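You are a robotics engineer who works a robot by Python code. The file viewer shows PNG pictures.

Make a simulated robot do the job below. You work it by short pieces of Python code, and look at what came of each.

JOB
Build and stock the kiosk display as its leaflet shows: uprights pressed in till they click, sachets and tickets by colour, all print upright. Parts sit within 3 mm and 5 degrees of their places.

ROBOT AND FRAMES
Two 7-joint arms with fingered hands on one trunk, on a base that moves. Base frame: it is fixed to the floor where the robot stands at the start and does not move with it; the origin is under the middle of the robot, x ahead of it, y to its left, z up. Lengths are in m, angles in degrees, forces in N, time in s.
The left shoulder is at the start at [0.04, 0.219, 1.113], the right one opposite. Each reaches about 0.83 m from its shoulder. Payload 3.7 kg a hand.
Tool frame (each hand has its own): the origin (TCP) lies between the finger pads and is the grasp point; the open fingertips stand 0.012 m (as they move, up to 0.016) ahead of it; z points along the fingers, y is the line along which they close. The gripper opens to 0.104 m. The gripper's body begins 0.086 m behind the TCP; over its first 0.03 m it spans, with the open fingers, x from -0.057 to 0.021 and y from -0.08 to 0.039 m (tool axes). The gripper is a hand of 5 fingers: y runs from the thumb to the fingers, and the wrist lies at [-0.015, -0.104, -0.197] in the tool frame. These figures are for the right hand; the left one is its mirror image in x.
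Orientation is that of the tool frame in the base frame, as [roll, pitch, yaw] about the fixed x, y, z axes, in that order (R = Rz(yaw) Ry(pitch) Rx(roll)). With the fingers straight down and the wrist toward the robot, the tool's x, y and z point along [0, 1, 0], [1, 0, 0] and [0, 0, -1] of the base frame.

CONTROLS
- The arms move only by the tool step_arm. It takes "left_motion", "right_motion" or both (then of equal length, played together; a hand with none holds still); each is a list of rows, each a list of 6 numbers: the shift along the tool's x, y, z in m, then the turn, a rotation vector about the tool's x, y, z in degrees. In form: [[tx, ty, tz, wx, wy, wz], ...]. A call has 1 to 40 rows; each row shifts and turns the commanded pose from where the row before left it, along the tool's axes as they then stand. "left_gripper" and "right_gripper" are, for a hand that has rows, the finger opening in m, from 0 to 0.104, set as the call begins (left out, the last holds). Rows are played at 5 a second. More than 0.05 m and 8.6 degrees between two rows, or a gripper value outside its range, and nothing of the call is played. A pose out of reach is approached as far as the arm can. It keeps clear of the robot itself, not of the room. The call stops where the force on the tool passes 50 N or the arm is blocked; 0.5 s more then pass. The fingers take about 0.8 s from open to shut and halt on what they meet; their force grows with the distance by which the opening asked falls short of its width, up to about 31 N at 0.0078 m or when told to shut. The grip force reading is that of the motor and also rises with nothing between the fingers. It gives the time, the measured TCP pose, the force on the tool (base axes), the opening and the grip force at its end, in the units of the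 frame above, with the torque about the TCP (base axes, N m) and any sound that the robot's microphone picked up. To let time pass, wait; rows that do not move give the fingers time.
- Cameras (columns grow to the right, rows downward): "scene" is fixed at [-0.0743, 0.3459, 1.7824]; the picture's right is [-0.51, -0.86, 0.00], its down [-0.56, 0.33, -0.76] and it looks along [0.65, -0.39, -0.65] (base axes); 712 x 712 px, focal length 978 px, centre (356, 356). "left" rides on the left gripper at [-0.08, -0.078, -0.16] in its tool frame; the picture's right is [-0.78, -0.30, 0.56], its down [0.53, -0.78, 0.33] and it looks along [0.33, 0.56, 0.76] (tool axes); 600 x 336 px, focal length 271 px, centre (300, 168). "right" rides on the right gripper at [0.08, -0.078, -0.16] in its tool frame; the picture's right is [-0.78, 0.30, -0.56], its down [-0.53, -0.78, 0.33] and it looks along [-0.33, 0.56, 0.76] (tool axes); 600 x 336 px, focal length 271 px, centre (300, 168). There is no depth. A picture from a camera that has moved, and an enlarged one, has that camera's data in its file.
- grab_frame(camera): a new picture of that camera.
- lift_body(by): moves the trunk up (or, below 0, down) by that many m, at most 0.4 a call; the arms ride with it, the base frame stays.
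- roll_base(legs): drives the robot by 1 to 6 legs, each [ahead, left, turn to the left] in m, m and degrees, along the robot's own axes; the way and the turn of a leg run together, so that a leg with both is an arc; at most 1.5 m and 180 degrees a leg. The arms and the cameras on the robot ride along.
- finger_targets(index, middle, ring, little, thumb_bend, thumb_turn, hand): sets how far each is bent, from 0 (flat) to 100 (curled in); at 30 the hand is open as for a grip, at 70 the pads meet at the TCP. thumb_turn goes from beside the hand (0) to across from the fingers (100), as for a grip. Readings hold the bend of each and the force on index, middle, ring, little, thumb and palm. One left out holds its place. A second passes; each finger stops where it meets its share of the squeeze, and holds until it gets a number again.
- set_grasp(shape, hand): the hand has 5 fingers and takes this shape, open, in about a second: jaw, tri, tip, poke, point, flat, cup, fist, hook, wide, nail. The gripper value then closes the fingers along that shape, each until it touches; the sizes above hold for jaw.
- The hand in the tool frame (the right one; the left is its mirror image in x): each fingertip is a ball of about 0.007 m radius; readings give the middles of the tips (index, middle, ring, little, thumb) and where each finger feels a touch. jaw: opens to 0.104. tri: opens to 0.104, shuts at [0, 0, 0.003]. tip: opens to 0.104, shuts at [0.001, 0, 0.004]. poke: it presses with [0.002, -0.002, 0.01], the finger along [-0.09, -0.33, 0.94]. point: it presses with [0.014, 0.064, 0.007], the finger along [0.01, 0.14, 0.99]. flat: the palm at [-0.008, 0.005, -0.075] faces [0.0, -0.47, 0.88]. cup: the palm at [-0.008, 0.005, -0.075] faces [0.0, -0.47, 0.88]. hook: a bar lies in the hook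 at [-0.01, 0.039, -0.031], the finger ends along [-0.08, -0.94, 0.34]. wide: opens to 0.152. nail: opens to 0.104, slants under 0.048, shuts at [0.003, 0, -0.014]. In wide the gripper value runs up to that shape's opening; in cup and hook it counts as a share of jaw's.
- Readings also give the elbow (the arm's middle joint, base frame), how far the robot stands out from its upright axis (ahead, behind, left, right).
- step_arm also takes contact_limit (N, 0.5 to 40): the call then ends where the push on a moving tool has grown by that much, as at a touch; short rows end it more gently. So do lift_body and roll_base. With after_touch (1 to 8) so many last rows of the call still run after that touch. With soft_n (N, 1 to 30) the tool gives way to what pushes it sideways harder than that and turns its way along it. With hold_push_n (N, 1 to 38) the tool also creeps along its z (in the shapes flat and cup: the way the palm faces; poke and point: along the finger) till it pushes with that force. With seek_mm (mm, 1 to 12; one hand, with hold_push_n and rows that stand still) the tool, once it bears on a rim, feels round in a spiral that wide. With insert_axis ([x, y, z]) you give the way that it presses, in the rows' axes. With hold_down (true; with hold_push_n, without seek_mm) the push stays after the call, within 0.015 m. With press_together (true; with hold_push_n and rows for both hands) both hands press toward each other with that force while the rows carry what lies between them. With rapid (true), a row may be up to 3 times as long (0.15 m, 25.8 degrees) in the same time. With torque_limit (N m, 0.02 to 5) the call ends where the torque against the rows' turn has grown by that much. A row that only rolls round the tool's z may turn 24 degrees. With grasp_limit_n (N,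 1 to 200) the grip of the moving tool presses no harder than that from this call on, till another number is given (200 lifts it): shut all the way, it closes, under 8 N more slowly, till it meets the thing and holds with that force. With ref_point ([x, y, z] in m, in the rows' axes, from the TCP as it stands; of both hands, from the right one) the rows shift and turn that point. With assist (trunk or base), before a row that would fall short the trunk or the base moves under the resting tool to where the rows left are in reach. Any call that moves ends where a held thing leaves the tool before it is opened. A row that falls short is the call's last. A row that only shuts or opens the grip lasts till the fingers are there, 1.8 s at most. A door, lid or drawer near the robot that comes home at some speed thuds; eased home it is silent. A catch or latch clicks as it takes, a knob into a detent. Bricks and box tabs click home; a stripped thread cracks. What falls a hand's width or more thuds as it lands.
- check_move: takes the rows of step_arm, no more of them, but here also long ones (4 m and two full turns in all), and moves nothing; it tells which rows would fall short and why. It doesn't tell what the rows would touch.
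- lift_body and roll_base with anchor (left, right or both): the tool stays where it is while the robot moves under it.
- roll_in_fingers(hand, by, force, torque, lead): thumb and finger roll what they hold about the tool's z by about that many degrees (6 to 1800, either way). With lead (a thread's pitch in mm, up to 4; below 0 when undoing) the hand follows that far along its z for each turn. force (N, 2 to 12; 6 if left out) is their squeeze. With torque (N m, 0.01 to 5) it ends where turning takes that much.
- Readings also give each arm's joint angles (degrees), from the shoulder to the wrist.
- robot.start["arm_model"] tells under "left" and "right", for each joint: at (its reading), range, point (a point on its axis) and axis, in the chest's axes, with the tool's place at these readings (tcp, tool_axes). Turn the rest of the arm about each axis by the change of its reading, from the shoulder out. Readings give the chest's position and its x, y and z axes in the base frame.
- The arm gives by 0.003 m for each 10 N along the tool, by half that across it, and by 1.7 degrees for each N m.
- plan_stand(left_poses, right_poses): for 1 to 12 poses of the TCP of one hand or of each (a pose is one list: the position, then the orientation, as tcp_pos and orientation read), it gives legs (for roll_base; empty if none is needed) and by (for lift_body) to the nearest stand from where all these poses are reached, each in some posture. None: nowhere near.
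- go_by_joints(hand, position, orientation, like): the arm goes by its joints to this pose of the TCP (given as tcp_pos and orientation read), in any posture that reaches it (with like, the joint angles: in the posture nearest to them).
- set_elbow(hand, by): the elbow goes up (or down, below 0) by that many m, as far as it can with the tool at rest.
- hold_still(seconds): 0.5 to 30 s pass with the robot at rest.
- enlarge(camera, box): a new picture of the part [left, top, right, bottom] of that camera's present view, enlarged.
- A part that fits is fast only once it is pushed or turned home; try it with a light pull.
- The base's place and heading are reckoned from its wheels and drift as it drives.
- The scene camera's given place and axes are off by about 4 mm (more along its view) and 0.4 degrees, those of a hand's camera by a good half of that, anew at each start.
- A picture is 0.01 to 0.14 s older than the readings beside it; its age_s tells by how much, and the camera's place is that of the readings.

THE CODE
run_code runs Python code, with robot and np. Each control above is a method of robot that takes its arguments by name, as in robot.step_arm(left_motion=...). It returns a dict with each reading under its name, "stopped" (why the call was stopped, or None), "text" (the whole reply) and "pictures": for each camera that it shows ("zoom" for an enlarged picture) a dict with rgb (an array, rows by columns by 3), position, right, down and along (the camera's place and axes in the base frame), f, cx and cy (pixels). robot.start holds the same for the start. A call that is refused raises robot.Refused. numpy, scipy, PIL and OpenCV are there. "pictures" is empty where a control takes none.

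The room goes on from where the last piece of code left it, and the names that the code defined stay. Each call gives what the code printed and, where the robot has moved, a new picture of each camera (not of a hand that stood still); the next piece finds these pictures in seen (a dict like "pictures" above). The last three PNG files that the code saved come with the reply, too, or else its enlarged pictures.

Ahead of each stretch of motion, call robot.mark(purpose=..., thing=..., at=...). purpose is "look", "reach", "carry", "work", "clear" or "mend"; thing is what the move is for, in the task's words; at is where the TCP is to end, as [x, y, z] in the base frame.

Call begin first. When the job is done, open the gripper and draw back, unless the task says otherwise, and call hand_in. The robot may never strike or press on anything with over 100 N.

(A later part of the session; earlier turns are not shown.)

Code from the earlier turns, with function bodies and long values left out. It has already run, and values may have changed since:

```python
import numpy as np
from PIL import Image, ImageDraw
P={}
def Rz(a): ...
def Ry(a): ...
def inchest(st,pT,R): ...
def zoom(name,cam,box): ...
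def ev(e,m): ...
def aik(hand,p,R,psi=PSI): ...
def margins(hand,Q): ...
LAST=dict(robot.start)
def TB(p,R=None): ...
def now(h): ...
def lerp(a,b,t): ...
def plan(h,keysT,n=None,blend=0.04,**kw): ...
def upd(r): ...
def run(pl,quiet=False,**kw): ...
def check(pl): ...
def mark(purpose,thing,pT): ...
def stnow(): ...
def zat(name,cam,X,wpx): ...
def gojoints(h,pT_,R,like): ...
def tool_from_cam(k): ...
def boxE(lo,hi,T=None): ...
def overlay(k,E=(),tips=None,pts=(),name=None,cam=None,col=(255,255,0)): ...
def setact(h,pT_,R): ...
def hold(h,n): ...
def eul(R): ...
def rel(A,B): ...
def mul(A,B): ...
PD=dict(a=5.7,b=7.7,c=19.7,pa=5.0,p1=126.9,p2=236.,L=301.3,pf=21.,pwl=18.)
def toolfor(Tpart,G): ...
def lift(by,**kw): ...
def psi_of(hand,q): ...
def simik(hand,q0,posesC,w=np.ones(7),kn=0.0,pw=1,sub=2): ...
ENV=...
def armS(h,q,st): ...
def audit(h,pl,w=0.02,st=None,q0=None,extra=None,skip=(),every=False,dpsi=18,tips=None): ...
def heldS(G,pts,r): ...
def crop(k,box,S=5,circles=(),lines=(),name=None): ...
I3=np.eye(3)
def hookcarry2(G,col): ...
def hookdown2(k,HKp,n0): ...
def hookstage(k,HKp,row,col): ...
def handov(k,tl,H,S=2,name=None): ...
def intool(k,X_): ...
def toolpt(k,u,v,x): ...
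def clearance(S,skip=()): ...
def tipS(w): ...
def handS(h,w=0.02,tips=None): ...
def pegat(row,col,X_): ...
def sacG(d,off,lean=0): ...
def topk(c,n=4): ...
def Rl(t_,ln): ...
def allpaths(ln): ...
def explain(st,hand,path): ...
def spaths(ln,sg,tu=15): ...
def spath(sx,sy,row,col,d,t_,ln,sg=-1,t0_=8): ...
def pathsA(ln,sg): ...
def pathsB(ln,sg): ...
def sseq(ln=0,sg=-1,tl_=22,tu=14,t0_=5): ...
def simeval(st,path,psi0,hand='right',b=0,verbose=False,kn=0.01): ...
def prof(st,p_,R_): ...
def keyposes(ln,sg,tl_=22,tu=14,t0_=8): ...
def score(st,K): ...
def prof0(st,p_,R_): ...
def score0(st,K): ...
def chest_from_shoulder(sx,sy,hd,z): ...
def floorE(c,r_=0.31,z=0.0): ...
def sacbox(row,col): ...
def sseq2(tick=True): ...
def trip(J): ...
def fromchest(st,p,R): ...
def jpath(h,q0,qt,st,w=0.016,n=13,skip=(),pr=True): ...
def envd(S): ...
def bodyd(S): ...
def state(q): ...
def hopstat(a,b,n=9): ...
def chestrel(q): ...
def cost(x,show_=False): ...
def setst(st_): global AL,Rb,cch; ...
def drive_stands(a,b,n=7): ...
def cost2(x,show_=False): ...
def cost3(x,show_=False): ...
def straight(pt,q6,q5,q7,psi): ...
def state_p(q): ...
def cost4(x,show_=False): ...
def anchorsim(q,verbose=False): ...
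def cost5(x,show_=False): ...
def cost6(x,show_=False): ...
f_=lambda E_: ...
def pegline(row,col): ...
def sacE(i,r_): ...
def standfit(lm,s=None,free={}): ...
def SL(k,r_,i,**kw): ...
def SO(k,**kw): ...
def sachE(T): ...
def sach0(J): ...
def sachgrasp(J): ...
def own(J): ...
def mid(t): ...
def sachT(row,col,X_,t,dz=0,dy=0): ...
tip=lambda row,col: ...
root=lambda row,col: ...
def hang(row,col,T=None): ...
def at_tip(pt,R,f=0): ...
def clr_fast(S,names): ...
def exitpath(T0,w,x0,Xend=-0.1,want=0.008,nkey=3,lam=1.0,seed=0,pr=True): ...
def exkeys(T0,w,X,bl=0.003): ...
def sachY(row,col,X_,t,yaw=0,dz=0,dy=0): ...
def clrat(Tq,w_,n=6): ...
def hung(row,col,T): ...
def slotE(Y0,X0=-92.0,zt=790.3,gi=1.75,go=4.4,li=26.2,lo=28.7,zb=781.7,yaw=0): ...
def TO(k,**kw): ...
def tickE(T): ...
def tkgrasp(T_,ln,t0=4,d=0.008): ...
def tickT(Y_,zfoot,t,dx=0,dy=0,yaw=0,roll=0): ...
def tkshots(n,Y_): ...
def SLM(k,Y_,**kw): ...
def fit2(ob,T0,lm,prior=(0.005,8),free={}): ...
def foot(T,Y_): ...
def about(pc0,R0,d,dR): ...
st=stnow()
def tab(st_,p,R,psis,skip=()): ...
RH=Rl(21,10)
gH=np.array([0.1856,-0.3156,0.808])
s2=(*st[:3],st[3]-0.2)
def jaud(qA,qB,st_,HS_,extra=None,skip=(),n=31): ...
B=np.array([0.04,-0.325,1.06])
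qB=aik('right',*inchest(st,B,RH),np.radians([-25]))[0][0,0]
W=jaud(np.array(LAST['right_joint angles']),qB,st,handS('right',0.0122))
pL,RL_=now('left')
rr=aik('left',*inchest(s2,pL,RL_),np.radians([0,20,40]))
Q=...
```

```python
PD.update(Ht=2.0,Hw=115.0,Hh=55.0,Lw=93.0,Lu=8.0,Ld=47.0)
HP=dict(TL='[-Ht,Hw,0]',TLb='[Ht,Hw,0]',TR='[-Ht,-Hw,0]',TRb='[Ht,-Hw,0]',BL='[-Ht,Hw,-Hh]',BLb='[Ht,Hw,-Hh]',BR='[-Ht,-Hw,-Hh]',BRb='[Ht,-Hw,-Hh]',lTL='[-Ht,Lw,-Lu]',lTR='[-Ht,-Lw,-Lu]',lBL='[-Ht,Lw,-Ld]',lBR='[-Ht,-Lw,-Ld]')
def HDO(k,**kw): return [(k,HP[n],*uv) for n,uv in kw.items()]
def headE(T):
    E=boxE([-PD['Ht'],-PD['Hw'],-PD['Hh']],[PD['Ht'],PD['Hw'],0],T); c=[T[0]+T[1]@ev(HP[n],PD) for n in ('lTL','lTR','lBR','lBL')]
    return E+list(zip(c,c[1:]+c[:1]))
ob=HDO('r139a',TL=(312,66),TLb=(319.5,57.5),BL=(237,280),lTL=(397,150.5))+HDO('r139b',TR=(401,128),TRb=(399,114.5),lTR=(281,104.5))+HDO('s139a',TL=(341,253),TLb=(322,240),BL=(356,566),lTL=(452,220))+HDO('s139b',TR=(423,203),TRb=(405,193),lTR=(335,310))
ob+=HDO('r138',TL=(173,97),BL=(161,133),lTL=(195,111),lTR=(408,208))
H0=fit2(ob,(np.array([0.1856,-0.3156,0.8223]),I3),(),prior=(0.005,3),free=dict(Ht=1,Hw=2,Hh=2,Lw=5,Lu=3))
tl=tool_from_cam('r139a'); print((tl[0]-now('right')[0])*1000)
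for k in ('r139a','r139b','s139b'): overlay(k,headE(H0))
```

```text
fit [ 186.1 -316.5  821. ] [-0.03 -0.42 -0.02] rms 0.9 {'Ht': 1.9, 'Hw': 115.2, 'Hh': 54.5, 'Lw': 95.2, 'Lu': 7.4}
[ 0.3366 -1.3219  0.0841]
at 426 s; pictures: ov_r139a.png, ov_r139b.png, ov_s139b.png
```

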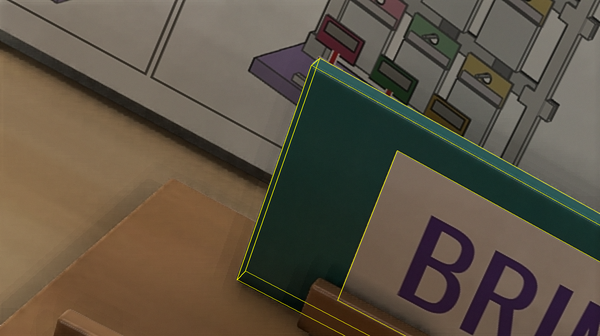

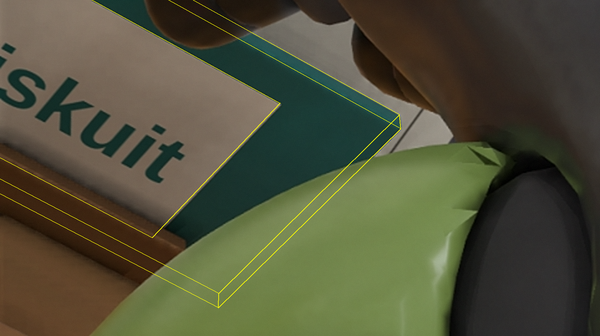

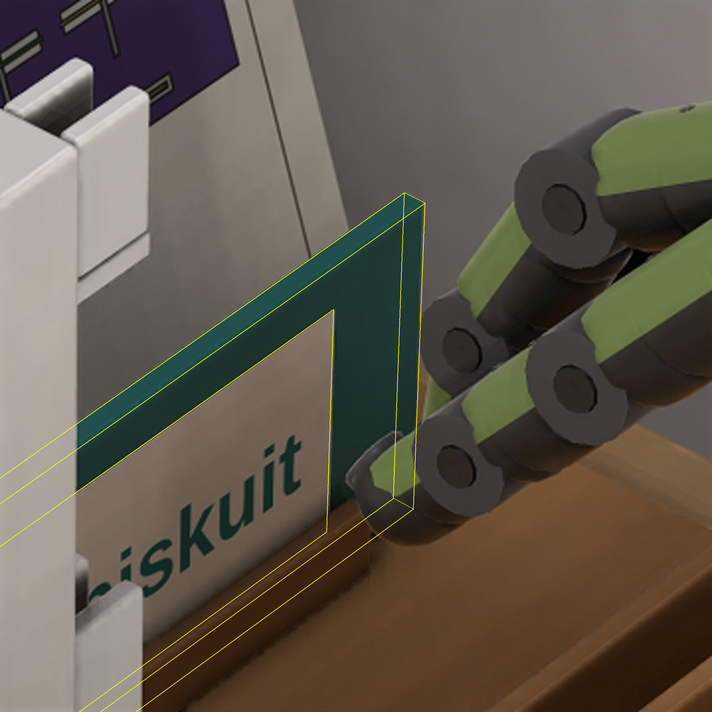

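```python
gH=np.array([0.1855,-0.3165,0.805]); setact('right',*lerp(now('right'),tl,0.7))
ENV['header']=([184,-432,767],[188.2,-201,822])
p3=plan('right',[(gH+[-0.016,0,0.047],RH,0.03),(gH+[-0.002,0,0.024],RH)],slow_end=0.04); print(len(p3))
tp_=lambda w:np.array([[0.006,w/2+0.007,0.004],[-0.011,w/2+0.007,0.004],[-0.027,w/2+0.008,0],[-0.042,w/2+0.009,-0.012],[0,-w/2-0.007,0.0025]])
audit('right',p3+[TB(gH+[-0.001,0,0.012],RH),TB(gH,RH)],dpsi=12,tips=tp_(0.024))
if check({'right':p3+[TB(gH,RH)]}):
    r=run({'right':p3+[p3[-1]]},right_gripper=0.024); print('psi',psi_of('right',LAST['right_joint angles']),np.round(stnow(),3),LAST['right_fingertips'])
    zoom('r140','right',[100,100,420,279]); zat('s140','scene',[0.1856,-0.33,0.82],130)
    overlay('r140',headE(H0),LAST['right_fingertips']); overlay('s140',headE(H0))
```

```text
7
audit: joint margin (26, 8) end q [ 62  39  35  28  27 -53 -41] psi -28 {'hand/header': (8, 8), 'hand/rack': (18, 8), 'hand/slot2': (18, 8), 'hand/leaf1': (18, 8), 'hand/leaf0': (21, 8), 'hand/table': (24, 8)}
{'right': 8} every row is in reach
t 428.5 stopped: None
right T [ 183.4 -317.1  828.9] err [-0.1 -0.6 -0.1] [-0.03 -0.01  0.05] F [-0.4  1.  -0.3] w 0.0243 g 0.0 ff [0.0, 0.1, 0.0, 0.0, 0.1, 0.0]
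   q [62.3, 39.4, 34.1, 34.5, 26.2, -58.6, -37.6] elbow [-0.239 -0.221  0.93 ]
psi -26.923403828446208 [-0.624  0.093 20.341  1.024] [[0.0058, 0.0182, 0.0044], [-0.0109, 0.0197, 0.004], [-0.0283, 0.0199, 0.0001], [-0.0437, 0.0215, -0.0122], [0.0004, -0.0203, 0.0032]]
at 428 s; pictures: scene, right, ov_r140.png, ov_s140.png
```

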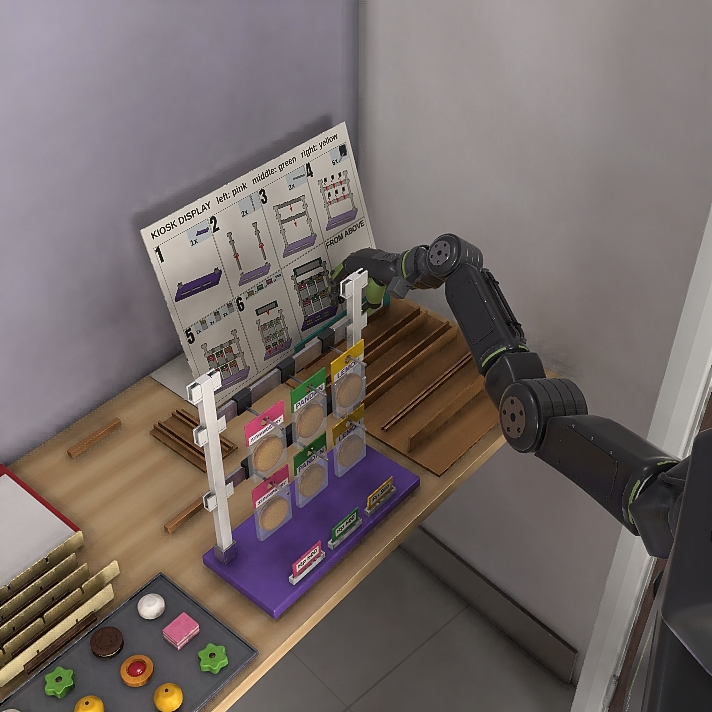

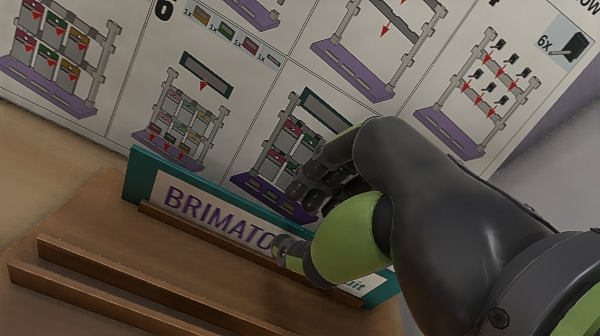

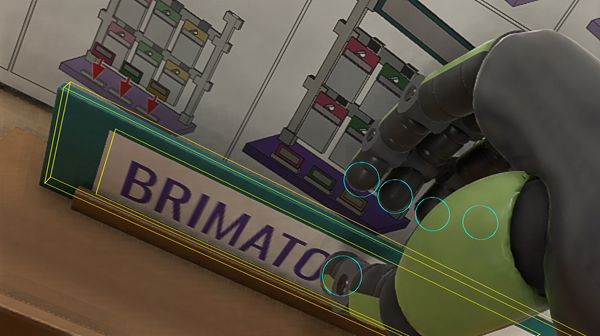

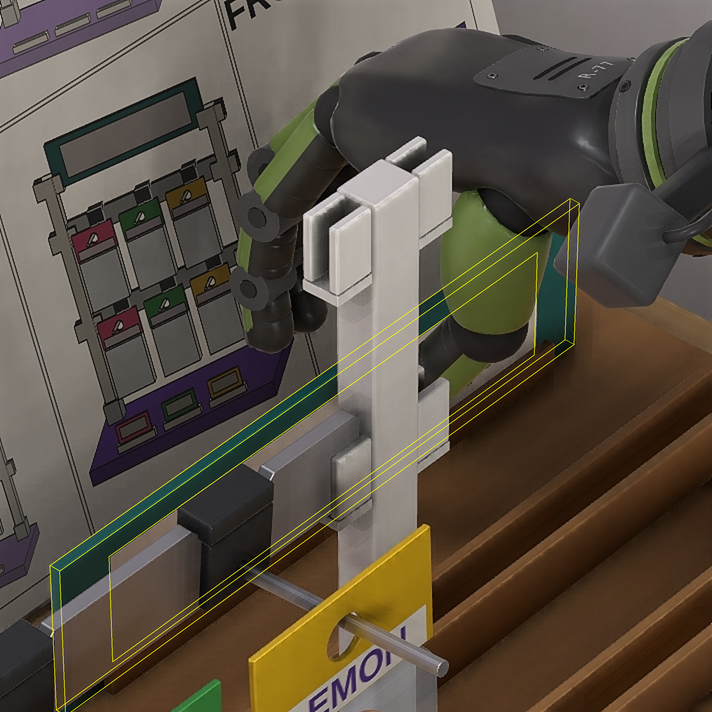

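```python
zat('r140a','right',[0.1856,-0.208,0.797],120); zoom('r140b','right',[320,255,420,311])
Image.fromarray(P['r140a']['rgb']).resize((1200,672),Image.LANCZOS).save('a1.png'); Image.fromarray(P['r140b']['rgb']).resize((1200,672),Image.LANCZOS).save('a2.png')
```

```text
at 428 s; pictures: a1.png, a2.png
```

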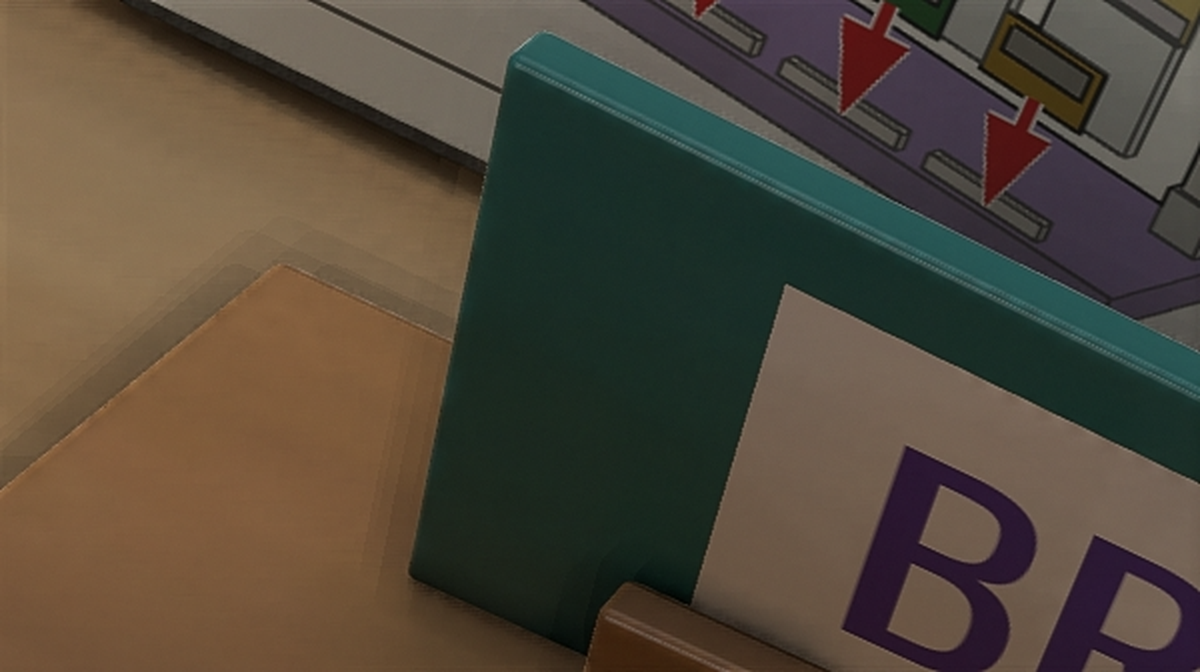

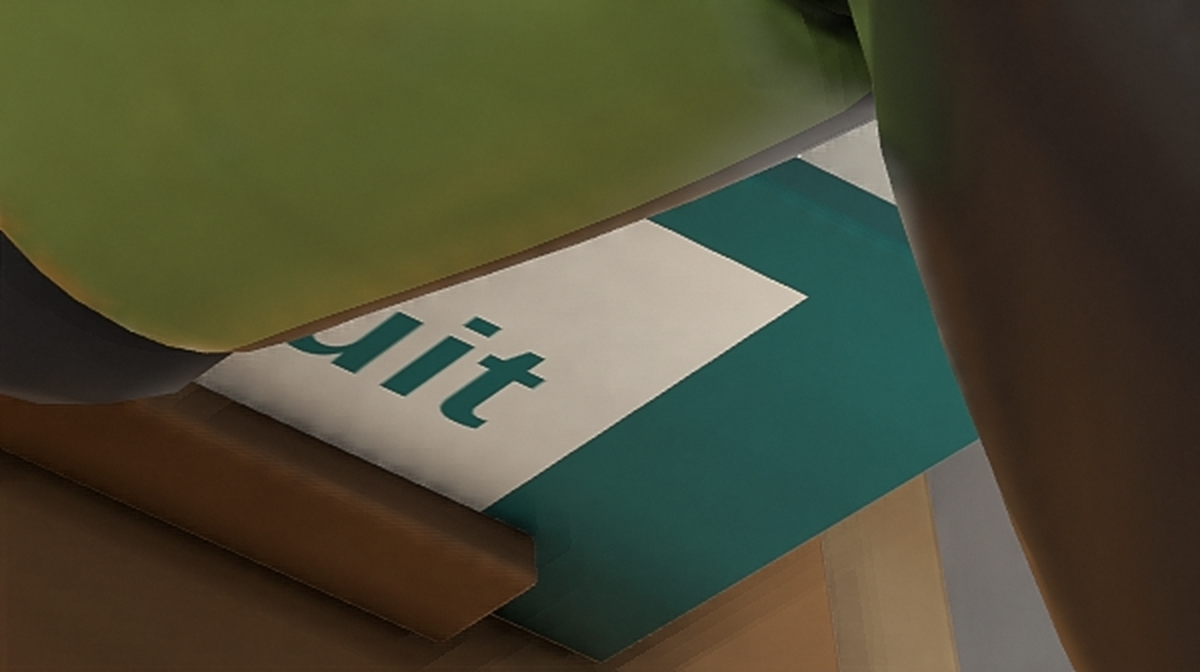

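```python
ob2=ob+HDO('r140a',TL=(254,30.5),TLb=(270,14.5),BL=(204,288),lTL=(392.5,142))+HDO('r140b',lTR=(404,149),BR=(301,331))
H0=fit2(ob2,H0,(),prior=(0.005,3),free=dict(Ht=1,Hw=2,Hh=2,Lw=5,Lu=3))
tl=tool_from_cam('r140a'); print((tl[0]-now('right')[0])*1000,eul(tl[1]@RH.T)); print('tool in header',rel(H0,tl)[0]*1000)
```

```text
fit [ 185.5 -315.9  821.6] [-0.04 -0.54 -0.03] rms 0.9 {'Ht': 1.8, 'Hw': 115.1, 'Hh': 54.5, 'Lw': 95.2, 'Lu': 7.4}
[ 0.648  -0.3719 -0.8448] [ 0.02 -0.02  0.14]
tool in header [-1.3945 -1.5882  6.4332]
at 428 s; pictures: none, as the robot has not moved
```

```python
gH=np.array([0.1852,-0.3152,0.8055]); setact('right',*tl)
pl=plan('right',[(gH,RH)],v=0.008); print(len(pl))
r=run({'right':pl},contact_limit=4)
if not r['stopped']:
    r=run({'right':hold('right',5)},right_gripper=0.0,grasp_limit_n=5); print(LAST['right_fingertips']); print([ (k,LAST[k]) for k in LAST if 'right_' in k and 'touch' in k])
zat('r141a','right',[0.1856,-0.215,0.797],130); zoom('r141b','right',[300,250,420,317]); zat('s141','scene',[0.1856,-0.33,0.81],130)
for k in ('r141a','r141b','s141'): overlay(k,headE(H0))
```

```text
5
t 429.9 stopped: None
right T [ 184.9 -313.4  806.4] err [-0.3  1.8  0.9] [ 0.06  0.1  -0.34] F [-0.  -0.3 -0.1] w 0.0243 g 0.0 ff [0.1, 0.1, 0.1, 0.0, 0.1, 0.0]
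   q [60.4, 38.7, 34.9, 33.5, 27.0, -56.0, -38.6] elbow [-0.235 -0.215  0.919]
t 432.3 stopped: None
right T [ 184.7 -313.4  806.5] err [-0.5  1.8  1. ] [-0.04  0.19 -0.32] F [-0.9  0.8 -0.2] w 0.0015 g 4.5 ff [1.9, 1.1, 1.6, 0.7, 6.1, 0.1]
   q [60.5, 38.7, 34.8, 33.4, 27.0, -56.1, -38.7] elbow [-0.235 -0.215  0.919]
right_touch [[0.0074, 0.001, 0.0024], [-0.01, 0.0006, 0.0021], [-0.0271, 0.0012, -0.0005], [-0.0421, 0.0036, -0.0139], [0.0001, -0.0043, 0.0045]]
[[0.0066, 0.0059, 0.0023], [-0.0107, 0.0059, 0.0041], [-0.0286, 0.0047, 0.0012], [-0.0431, 0.0084, -0.0116], [-0.0006, -0.0096, 0.0024]]
[('right_touch', [[0.0074, 0.001, 0.0024], [-0.01, 0.0006, 0.0021], [-0.0271, 0.0012, -0.0005], [-0.0421, 0.0036, -0.0139], [0.0001, -0.0043, 0.0045]])]
at 432 s; pictures: scene, right, ov_r141a.png, ov_r141b.png, ov_s141.png
```

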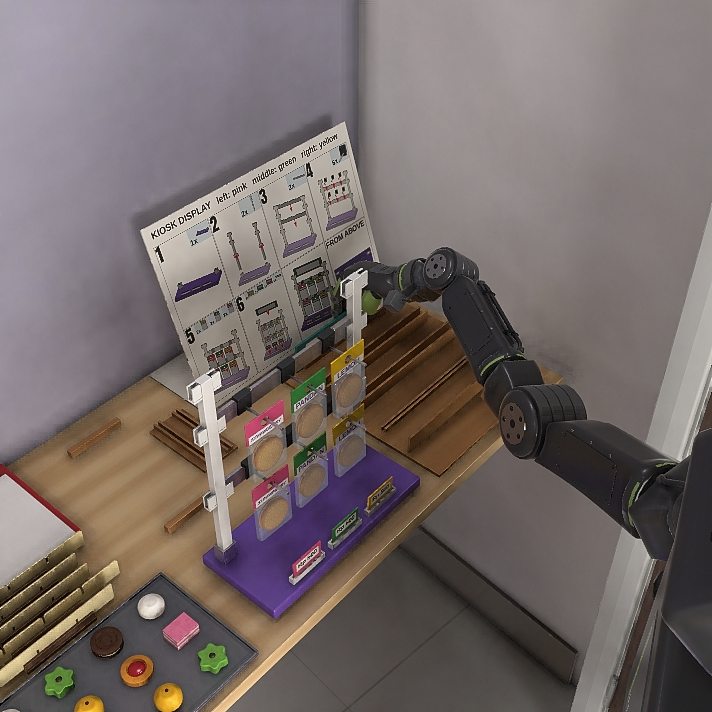

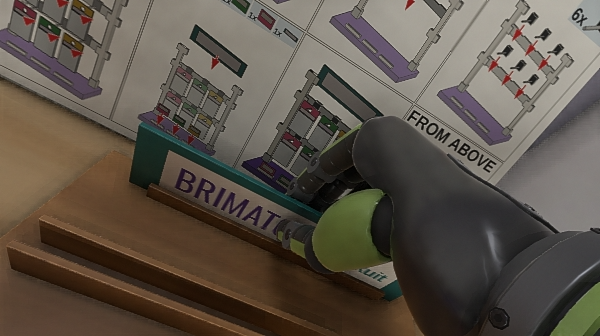

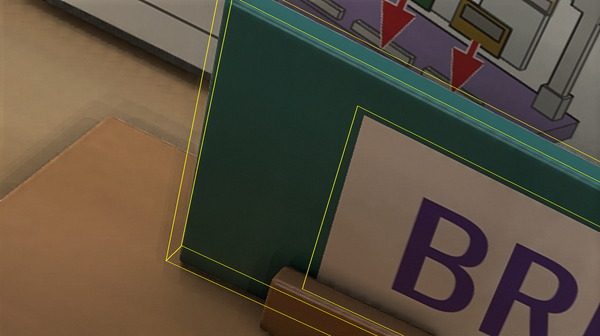

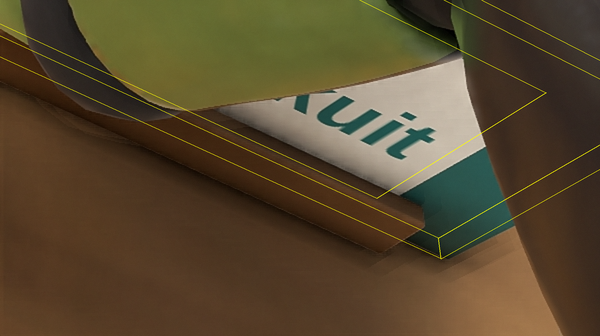

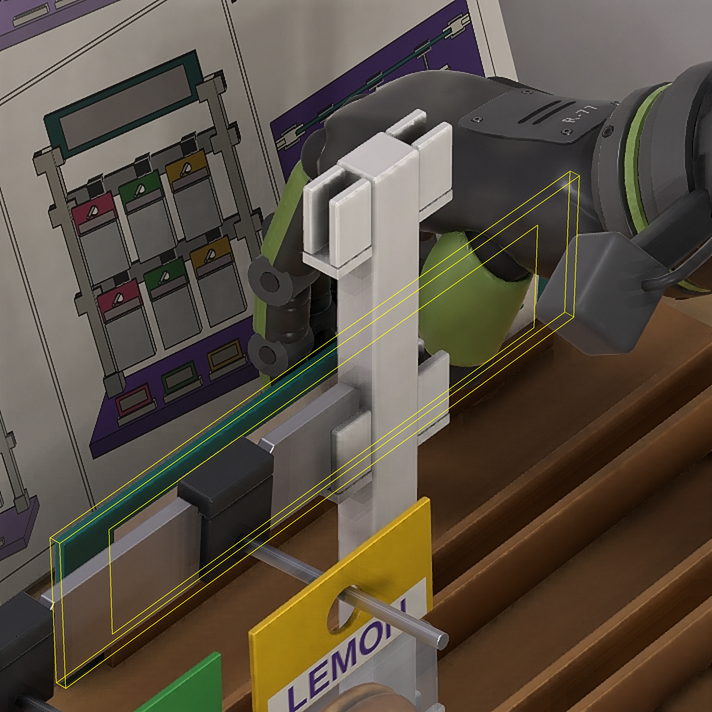

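```python
mark('carry','header',[0,0,1.104])
pl=plan('right',[(gH+[-0.001,0,0.026],RH)],v=0.008)
r=run({'right':pl},contact_limit=6); print(LAST['right_fingertips'],LAST['right_touch'])
zoom('r142a','right',[100,110,250,194]); zoom('r142b','right',[300,250,420,317]); zat('s142','scene',[0.1856,-0.33,0.83],130)
```

```text
t 433.9 stopped: None
right T [ 182.4 -315.7  833.7] err [-1.8 -0.5  2.2] [-0.04  0.19 -0.42] F [1.2 1.1 0.3] w 0.0015 g 5.1 ff [2.6, 1.0, 0.5, 0.0, 4.3, 0.0]
   q [61.9, 39.0, 33.5, 36.4, 25.6, -59.4, -35.8] elbow [-0.235 -0.219  0.928]
right_touch [[0.0071, 0.002, 0.0034], [-0.011, -0.0003, 0.0032], [-0.0265, -0.0019, -0.0006], None, [-0.0011, -0.0031, 0.0032]]
[[0.0058, 0.0078, 0.003], [-0.0109, 0.0051, 0.0039], [-0.0269, 0.0043, -0.0001], [-0.042, 0.0081, -0.0131], [0.0005, -0.0098, 0.0027]] [[0.0071, 0.002, 0.0034], [-0.011, -0.0003, 0.0032], [-0.0265, -0.0019, -0.0006], None, [-0.0011, -0.0031, 0.0032]]
at 434 s; pictures: scene, right, 1229_zoom.png, 1230_zoom.png, 1232_zoom.png
```

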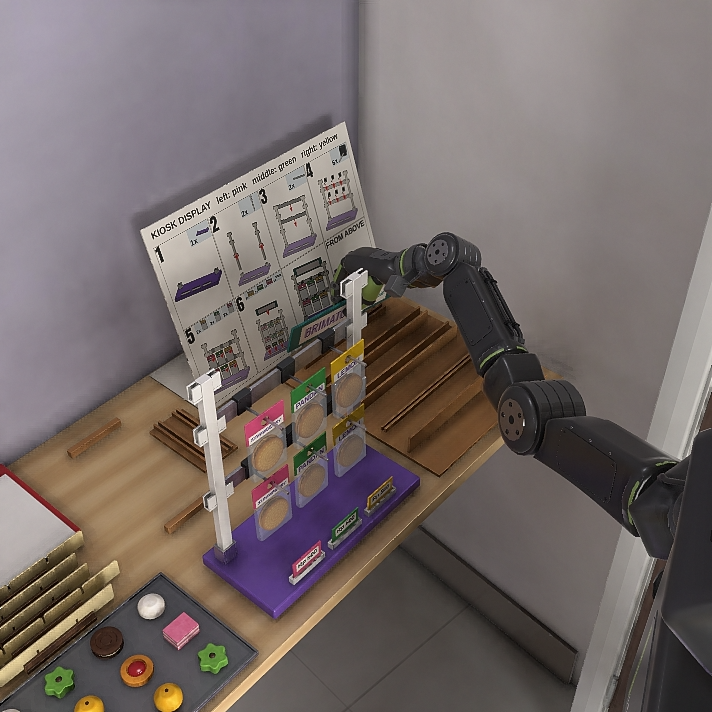

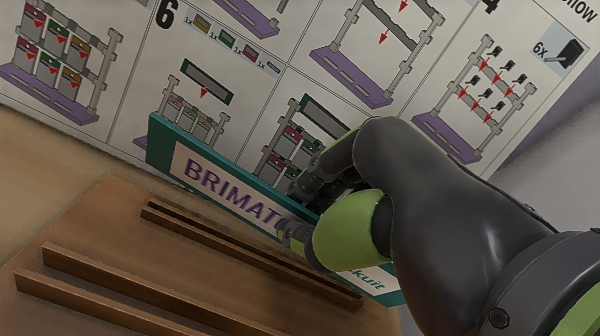

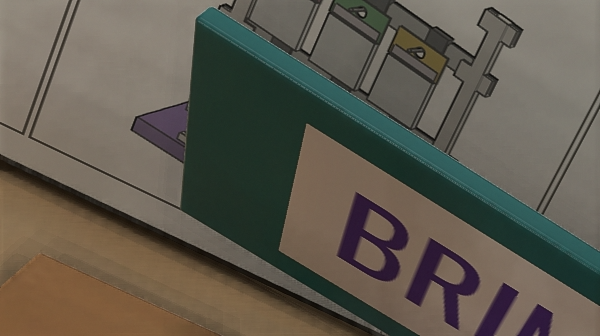

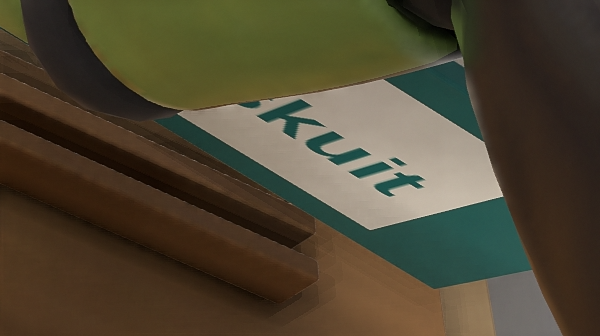

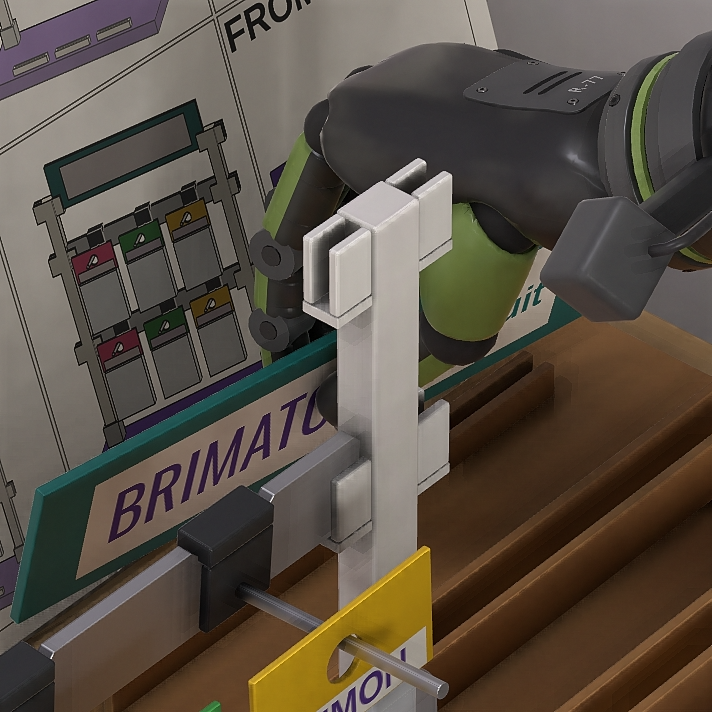

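```python
ob=HDO('r142a',TL=(196,19),TLb=(211,7),BL=(181,206),lTL=(307,124),lBL=(279,249))+HDO('r142b',lBR=(371,230),BR=(436,290))+HDO('s142',TL=(46,495),TLb=(36,490),BL=(22,622),lTL=(95,484),lBL=(76,580))
H1=fit2(ob,(np.array([0.18,-0.316,0.848]),Rz(-7)@Ry(-18)),(),prior=(0.01,15),free=dict(Ld=2))
tl=tool_from_cam('r142a'); G=rel(tl,H1); print((tl[0]-now('right')[0])*1000); print('TCP in header',rel(H1,tl)[0]*1000)
hov=toolfor((np.array([0,0,1.0835+0.0545+0.004]),I3),G); print(hov[0],'tool rel Rl(0,10)',eul(hov[1]@Rl(0,10).T))
print(tab(st,hov[0],hov[1],[15,25,35,45]))
for k in ('r142a','r142b','s142'): overlay(k,headE(H1))
```

```text
fit [ 179.  -317.1  849.1] [  1.99 -13.51  -6.35] rms 1.3 {'Ld': 47.9}
[ 1.5046  0.7045 -0.9031]
TCP in header [  0.7033   2.0776 -17.0011]
[0.0007 0.0021 1.125 ] tool rel Rl(0,10) [-0.65 -7.03  6.01]
15:m7 q2=26 q4=105 q6=-107 pg1-1124 | 25:m11 q2=33 q4=105 q6=-103 door107 | 35:m16 q2=41 q4=105 q6=-98 door75 | 45:m22 q2=48 q4=105 q6=-92 door48
at 434 s; pictures: ov_r142a.png, ov_r142b.png, ov_s142.png
```

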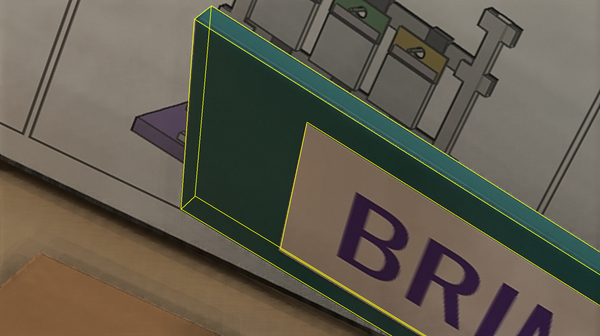

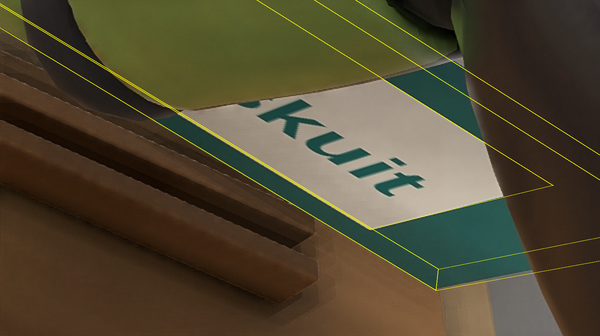

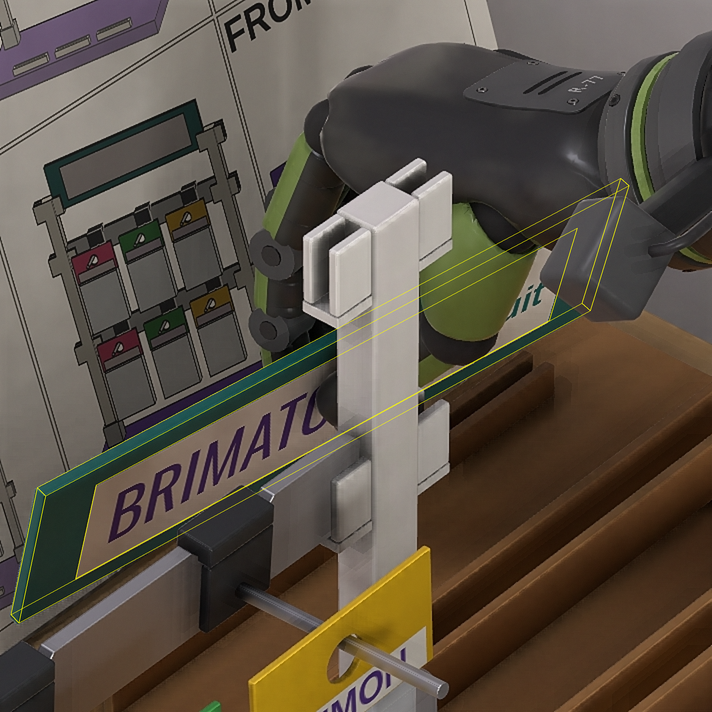

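```python
ENV.pop('header',None)
hdpts=[[x,y,z] for x in (-2,2) for y in np.linspace(-115,115,17) for z in (0,-18,-36,-54.5)]
r=lift(0.2,anchor='left'); st=stnow(); setst(st); print(np.round(st,3),LAST['right_touch'])
zoom('r143a','right',[100,100,250,184]); zoom('r143b','right',[300,250,420,317]); zat('s143','scene',[0.18,-0.32,1.03],170)
for X_,z_ in ((0.0,1.165),(0.01,1.16),(0.02,1.16)):
    T1=toolfor((np.array([X_,0,z_]),I3),G)
    for ps in (25,32):
        q1=aik('right',*inchest(st,*T1),np.radians([ps]))[0][0,0]
        print(X_,z_,ps,q1.astype(int),jaud(np.array(LAST['right_joint angles']),q1,st,handS('right',0.004),heldS(G,hdpts,0.0)))
```

```text
t 437.5 stopped: None
left T [-190.5  493.9  955.3] err [-1.6 -0.3 -0.4] [-0.09  0.04 -0.1 ] F [0.5 0.5 0.4] w 0.0152 g 0.0 ff [0.0, 0.0, 0.0, 0.1, 0.0, 0.1]
   q [41.6, 56.8, -53.9, 78.2, 148.7, -38.2, -46.6] elbow [-0.628  0.598  1.088]
right T [ 184.1 -313.8 1033.1] err [-0.1  1.4  1.6] [-0.04  0.19 -0.42] F [-0.3 -0.5 -0.8] w 0.0011 g 5.6 ff [2.6, 0.9, 0.5, 0.1, 4.4, 0.0]
   q [62.1, 38.7, 34.7, 36.5, 24.6, -59.7, -36.3] elbow [-0.235 -0.216  1.123]
right_touch [[0.0066, 0.0008, 0.0031], [-0.0097, -0.0015, 0.0036], [-0.0275, -0.0031, -0.0016], None, [-0.0017, -0.0042, 0.0028]]
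[-0.461, 0.011]
[-0.622  0.093 20.337  1.223] [[0.0066, 0.0008, 0.0031], [-0.0097, -0.0015, 0.0036], [-0.0275, -0.0031, -0.0016], None, [-0.0017, -0.0042, 0.0028]]
0.0 1.165 25 [  54   34  -11  104   34 -105   33] {'arm': (71, 'wall', np.float64(0.03)), 'hand': (87, 'upRp2', np.float64(0.97)), 'held': (26, 'upRp2', np.float64(1.0))}
0.0 1.165 32 [  56   39  -16  104   39 -102   38] {'arm': (70, 'wall', np.float64(0.03)), 'hand': (88, 'upRp2', np.float64(0.97)), 'held': (26, 'upRp2', np.float64(1.0))}
0.01 1.16 25 [  54   34  -11  102   33 -104   32] {'arm': (71, 'wall', np.float64(0.03)), 'hand': (85, 'upRp2', np.float64(0.97)), 'held': (22, 'upRp2', np.float64(1.0))}
0.01 1.16 32 [  56   39  -17  102   38 -100   36] {'arm': (70, 'wall', np.float64(0.03)), 'hand': (86, 'upRp2', np.float64(1.0)), 'held': (22, 'upRp2', np.float64(1.0))}
0.02 1.16 25 [  55   33  -12   99   33 -102   31] {'arm': (71, 'wall', np.float64(0.03)), 'hand': (89, 'upRp2', np.float64(0.97)), 'held': (25, 'upLp2', np.float64(1.0))}
0.02 1.16 32 [ 57  38 -17  99  38 -99  35] {'arm': (70, 'wall', np.float64(0.03)), 'hand': (89, 'upRp2', np.float64(1.0)), 'held': (25, 'upLp2', np.float64(1.0))}
at 438 s; pictures: scene, right, 1235_zoom.png, 1236_zoom.png, 1238_zoom.png
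```

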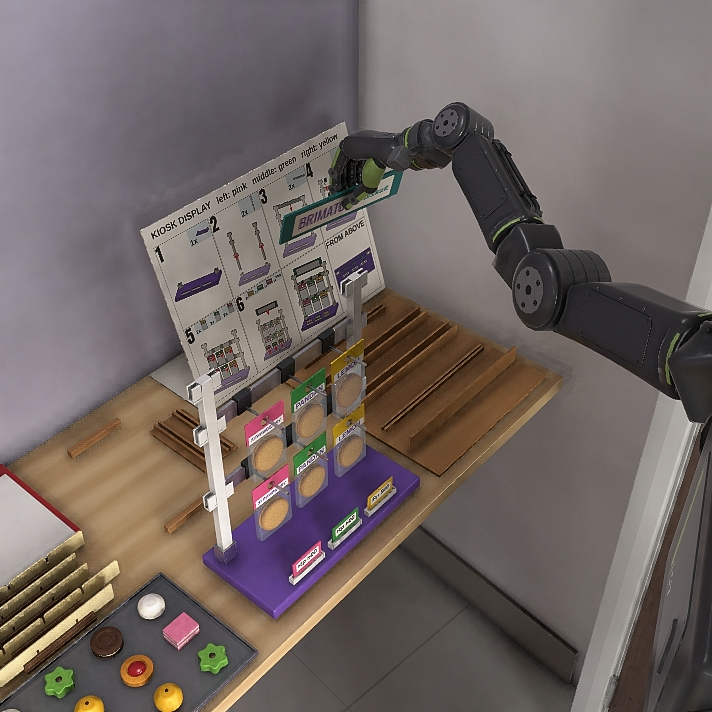

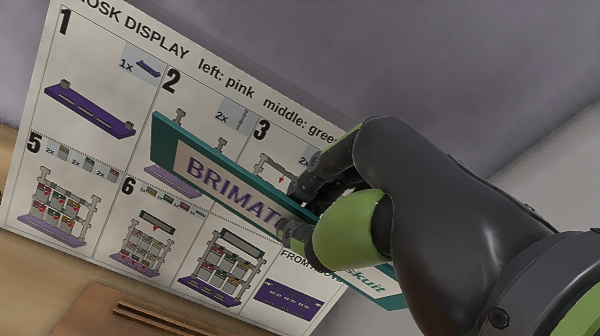

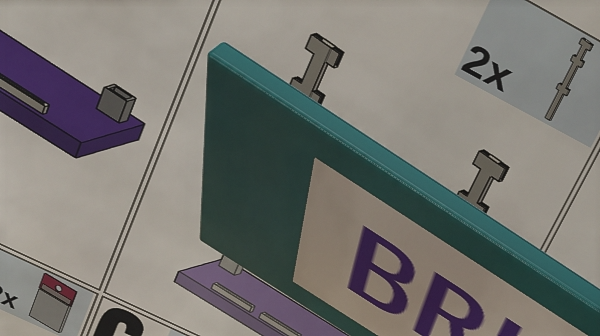

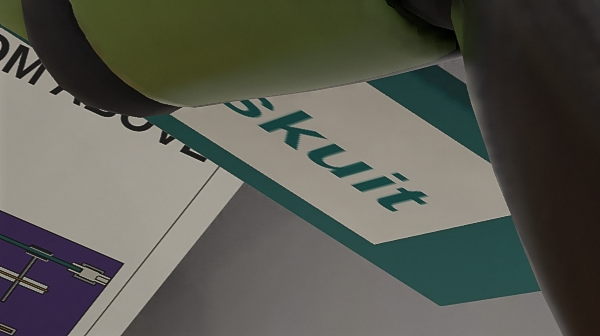

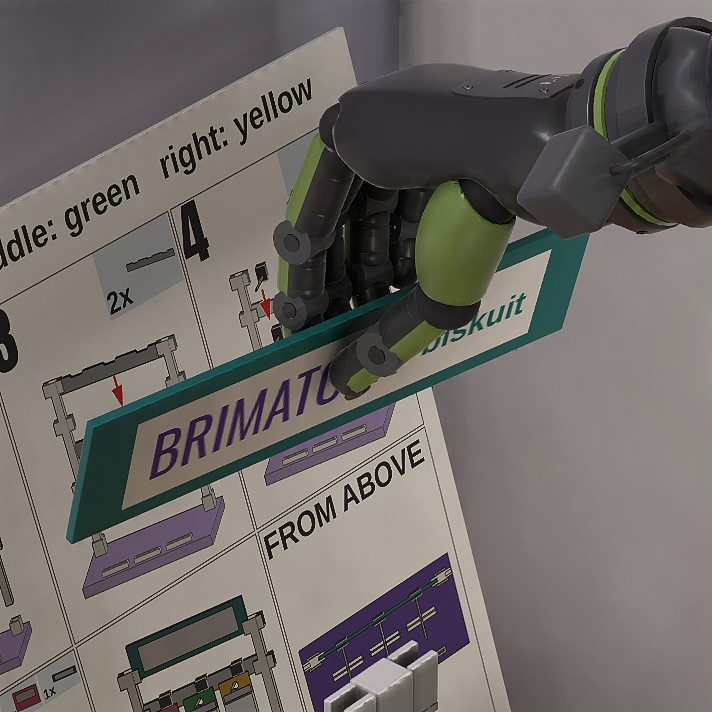

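```python
ob=HDO('r143a',TL=(207,53),TLb=(222,41),BL=(200,238),lTL=(315,157),lBL=(293,280))+HDO('r143b',lBR=(373,244),BR=(440,306))+HDO('s143',TL=(96,426),TLb=(87,421),BL=(75,543),lTL=(138,411),lBL=(121,510),lBR=(529,333),BR=(562,329))
H1=fit2(ob,(H1[0]+[0,0,0.2],H1[1]),(),prior=(0.01,15),free=dict(Ld=2))
tl=tool_from_cam('r143a'); G0=G; G=rel(tl,H1); print('TCP in header',rel(H1,tl)[0]*1000,'change',eul(rel(G0,G)[1]))
T1=toolfor((np.array([0.004,0,1.159]),I3),G); q1=aik('right',*inchest(st,*T1),np.radians([29]))[0][0,0]
W=jaud(np.array(LAST['right_joint angles']),q1,st,handS('right',0.004),heldS(G,hdpts,0.0)); print(W,q1.astype(int))
if W['held'][0]>=17 and W['arm'][0]>40:
    r=gojoints('right',T1[0],T1[1],q1); print('psi',psi_of('right',LAST['right_joint angles']),LAST['right_touch'])
    zat('r144a','right',[0,0.115,1.105],130); zat('r144b','right',[0,-0.115,1.095],90); zat('s144','scene',[0,0,1.12],230)
```

```text
fit [ 179.4 -317.5 1048.4] [  1.97 -14.9   -8.35] rms 2.3 {'Ld': 48.1}
    ('s143', '[-Ht,Lw,-Lu]', 138, 411) [ 1.1 10.4]
TCP in header [  0.7228   1.9634 -16.9344] change [-0.68 -1.33 -1.77]
{'arm': (70, 'wall', np.float64(0.03)), 'hand': (84, 'upRp2', np.float64(0.97)), 'held': (20, 'upRp2', np.float64(1.0))} [  55   37  -14  102   39 -102   34]
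t 440.8 stopped: None
right T [   3.6    1.7 1142.9] err [-1.1 -0.3  0.8] [ 0.08 -0.29  0.17] F [-0.1  0.3  0.1] w 0.001 g 4.8 ff [2.6, 0.9, 0.6, 0.0, 4.1, 0.0]
   q [67.0, 54.0, -38.1, 102.9, 55.2, -88.5, 47.6] elbow [-0.251 -0.269  1.159]
right_touch [[0.0066, 0.0023, 0.0031], [-0.01, 0.0007, 0.0033], [-0.0276, -0.0028, -0.0014], None, [-0.0003, -0.0027, 0.0025]]
psi 52.3527633268925 [[0.0066, 0.0023, 0.0031], [-0.01, 0.0007, 0.0033], [-0.0276, -0.0028, -0.0014], None, [-0.0003, -0.0027, 0.0025]]
at 441 s; pictures: scene, right, 1242_zoom.png, 1244_zoom.png, 1246_zoom.png
```

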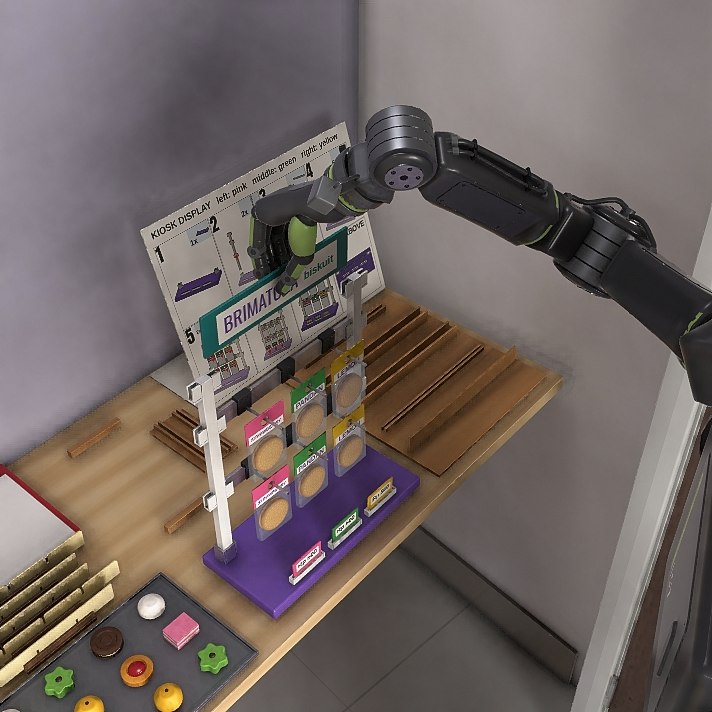

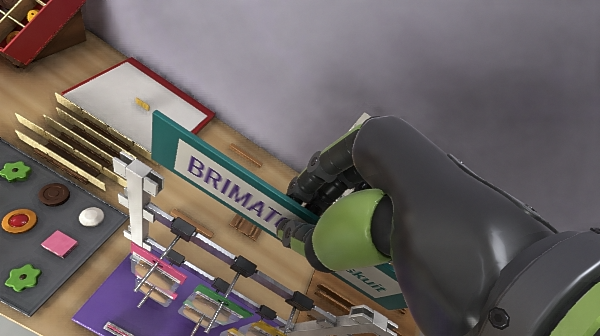

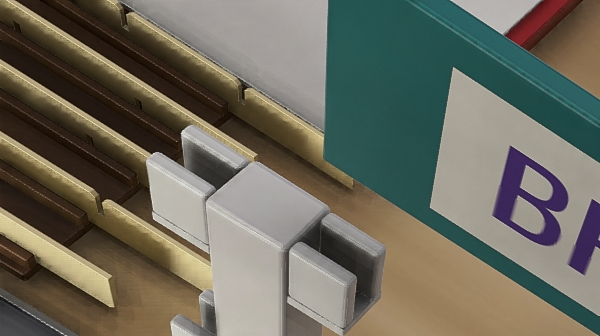

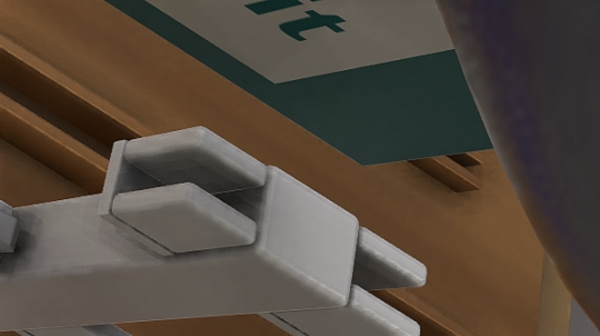

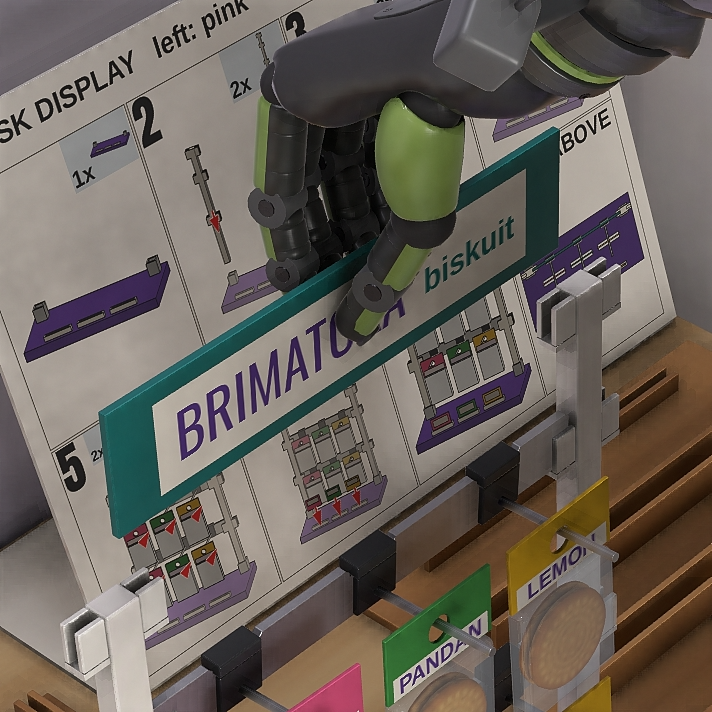

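```python
c=clearance(armS('right',LAST['right_joint angles'],stnow())); print({k:round(v*1000) for k,v in sorted(c.items(),key=lambda kv:kv[1])[:3]})
zat('s144a','scene',[0,0.118,1.095],70); zat('s144b','scene',[0,-0.118,1.095],60); zat('l144a','left',[0,0.115,1.10],90); zat('l144b','left',[0,-0.115,1.10],70)
def upE(Y0,X0=0.0,zt=1083.0):
    T=(np.array([X0,Y0,zt])/1000,I3); a,b,c,pa,fi=PD['a'],PD['b'],PD['c'],PD['pa'],PD['fi']
    E=boxE([-a,-b,-30],[a,b,0],T)
    for sy in (-1,1):
        for sx in (-1,1): E+=boxE([sx*fi,sy*b,-17.5],[sx*pa,sy*c,0],T)
    return E
UE=upE(124)+upE(-124); Hc=mul(tool_from_cam('r144a'),G); print(Hc[0]*1000,eul(Hc[1]))
def sheet(keys,E,name,S=2):
    ims=[]
    for k in keys:
        s_=S if k[0]!='s' else 1
        crop(k,(0,0,P[k]['rgb'].shape[1],P[k]['rgb'].shape[0]),s_,lines=E,name='_t.png'); ims.append(np.array(Image.open('_t.png').convert('RGB')))
    Image.fromarray(np.hstack(ims) if keys[0][0]=='s' else np.vstack(ims)).save(name)
sheet(['r144a','r144b'],UE+headE(Hc),'a1.png'); sheet(['s144a','s144b'],UE+headE(Hc),'a2.png'); sheet(['l144a','l144b'],UE+headE(Hc),'a3.png')
```

```text
{'door': 36, 'wall': 146, 'upRp2': 184}
[   4.7186   -1.2942 1158.5234] [ 0.08 -0.18  0.18]
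at 441 s; pictures: a2.png, _t.png, a3.png
```

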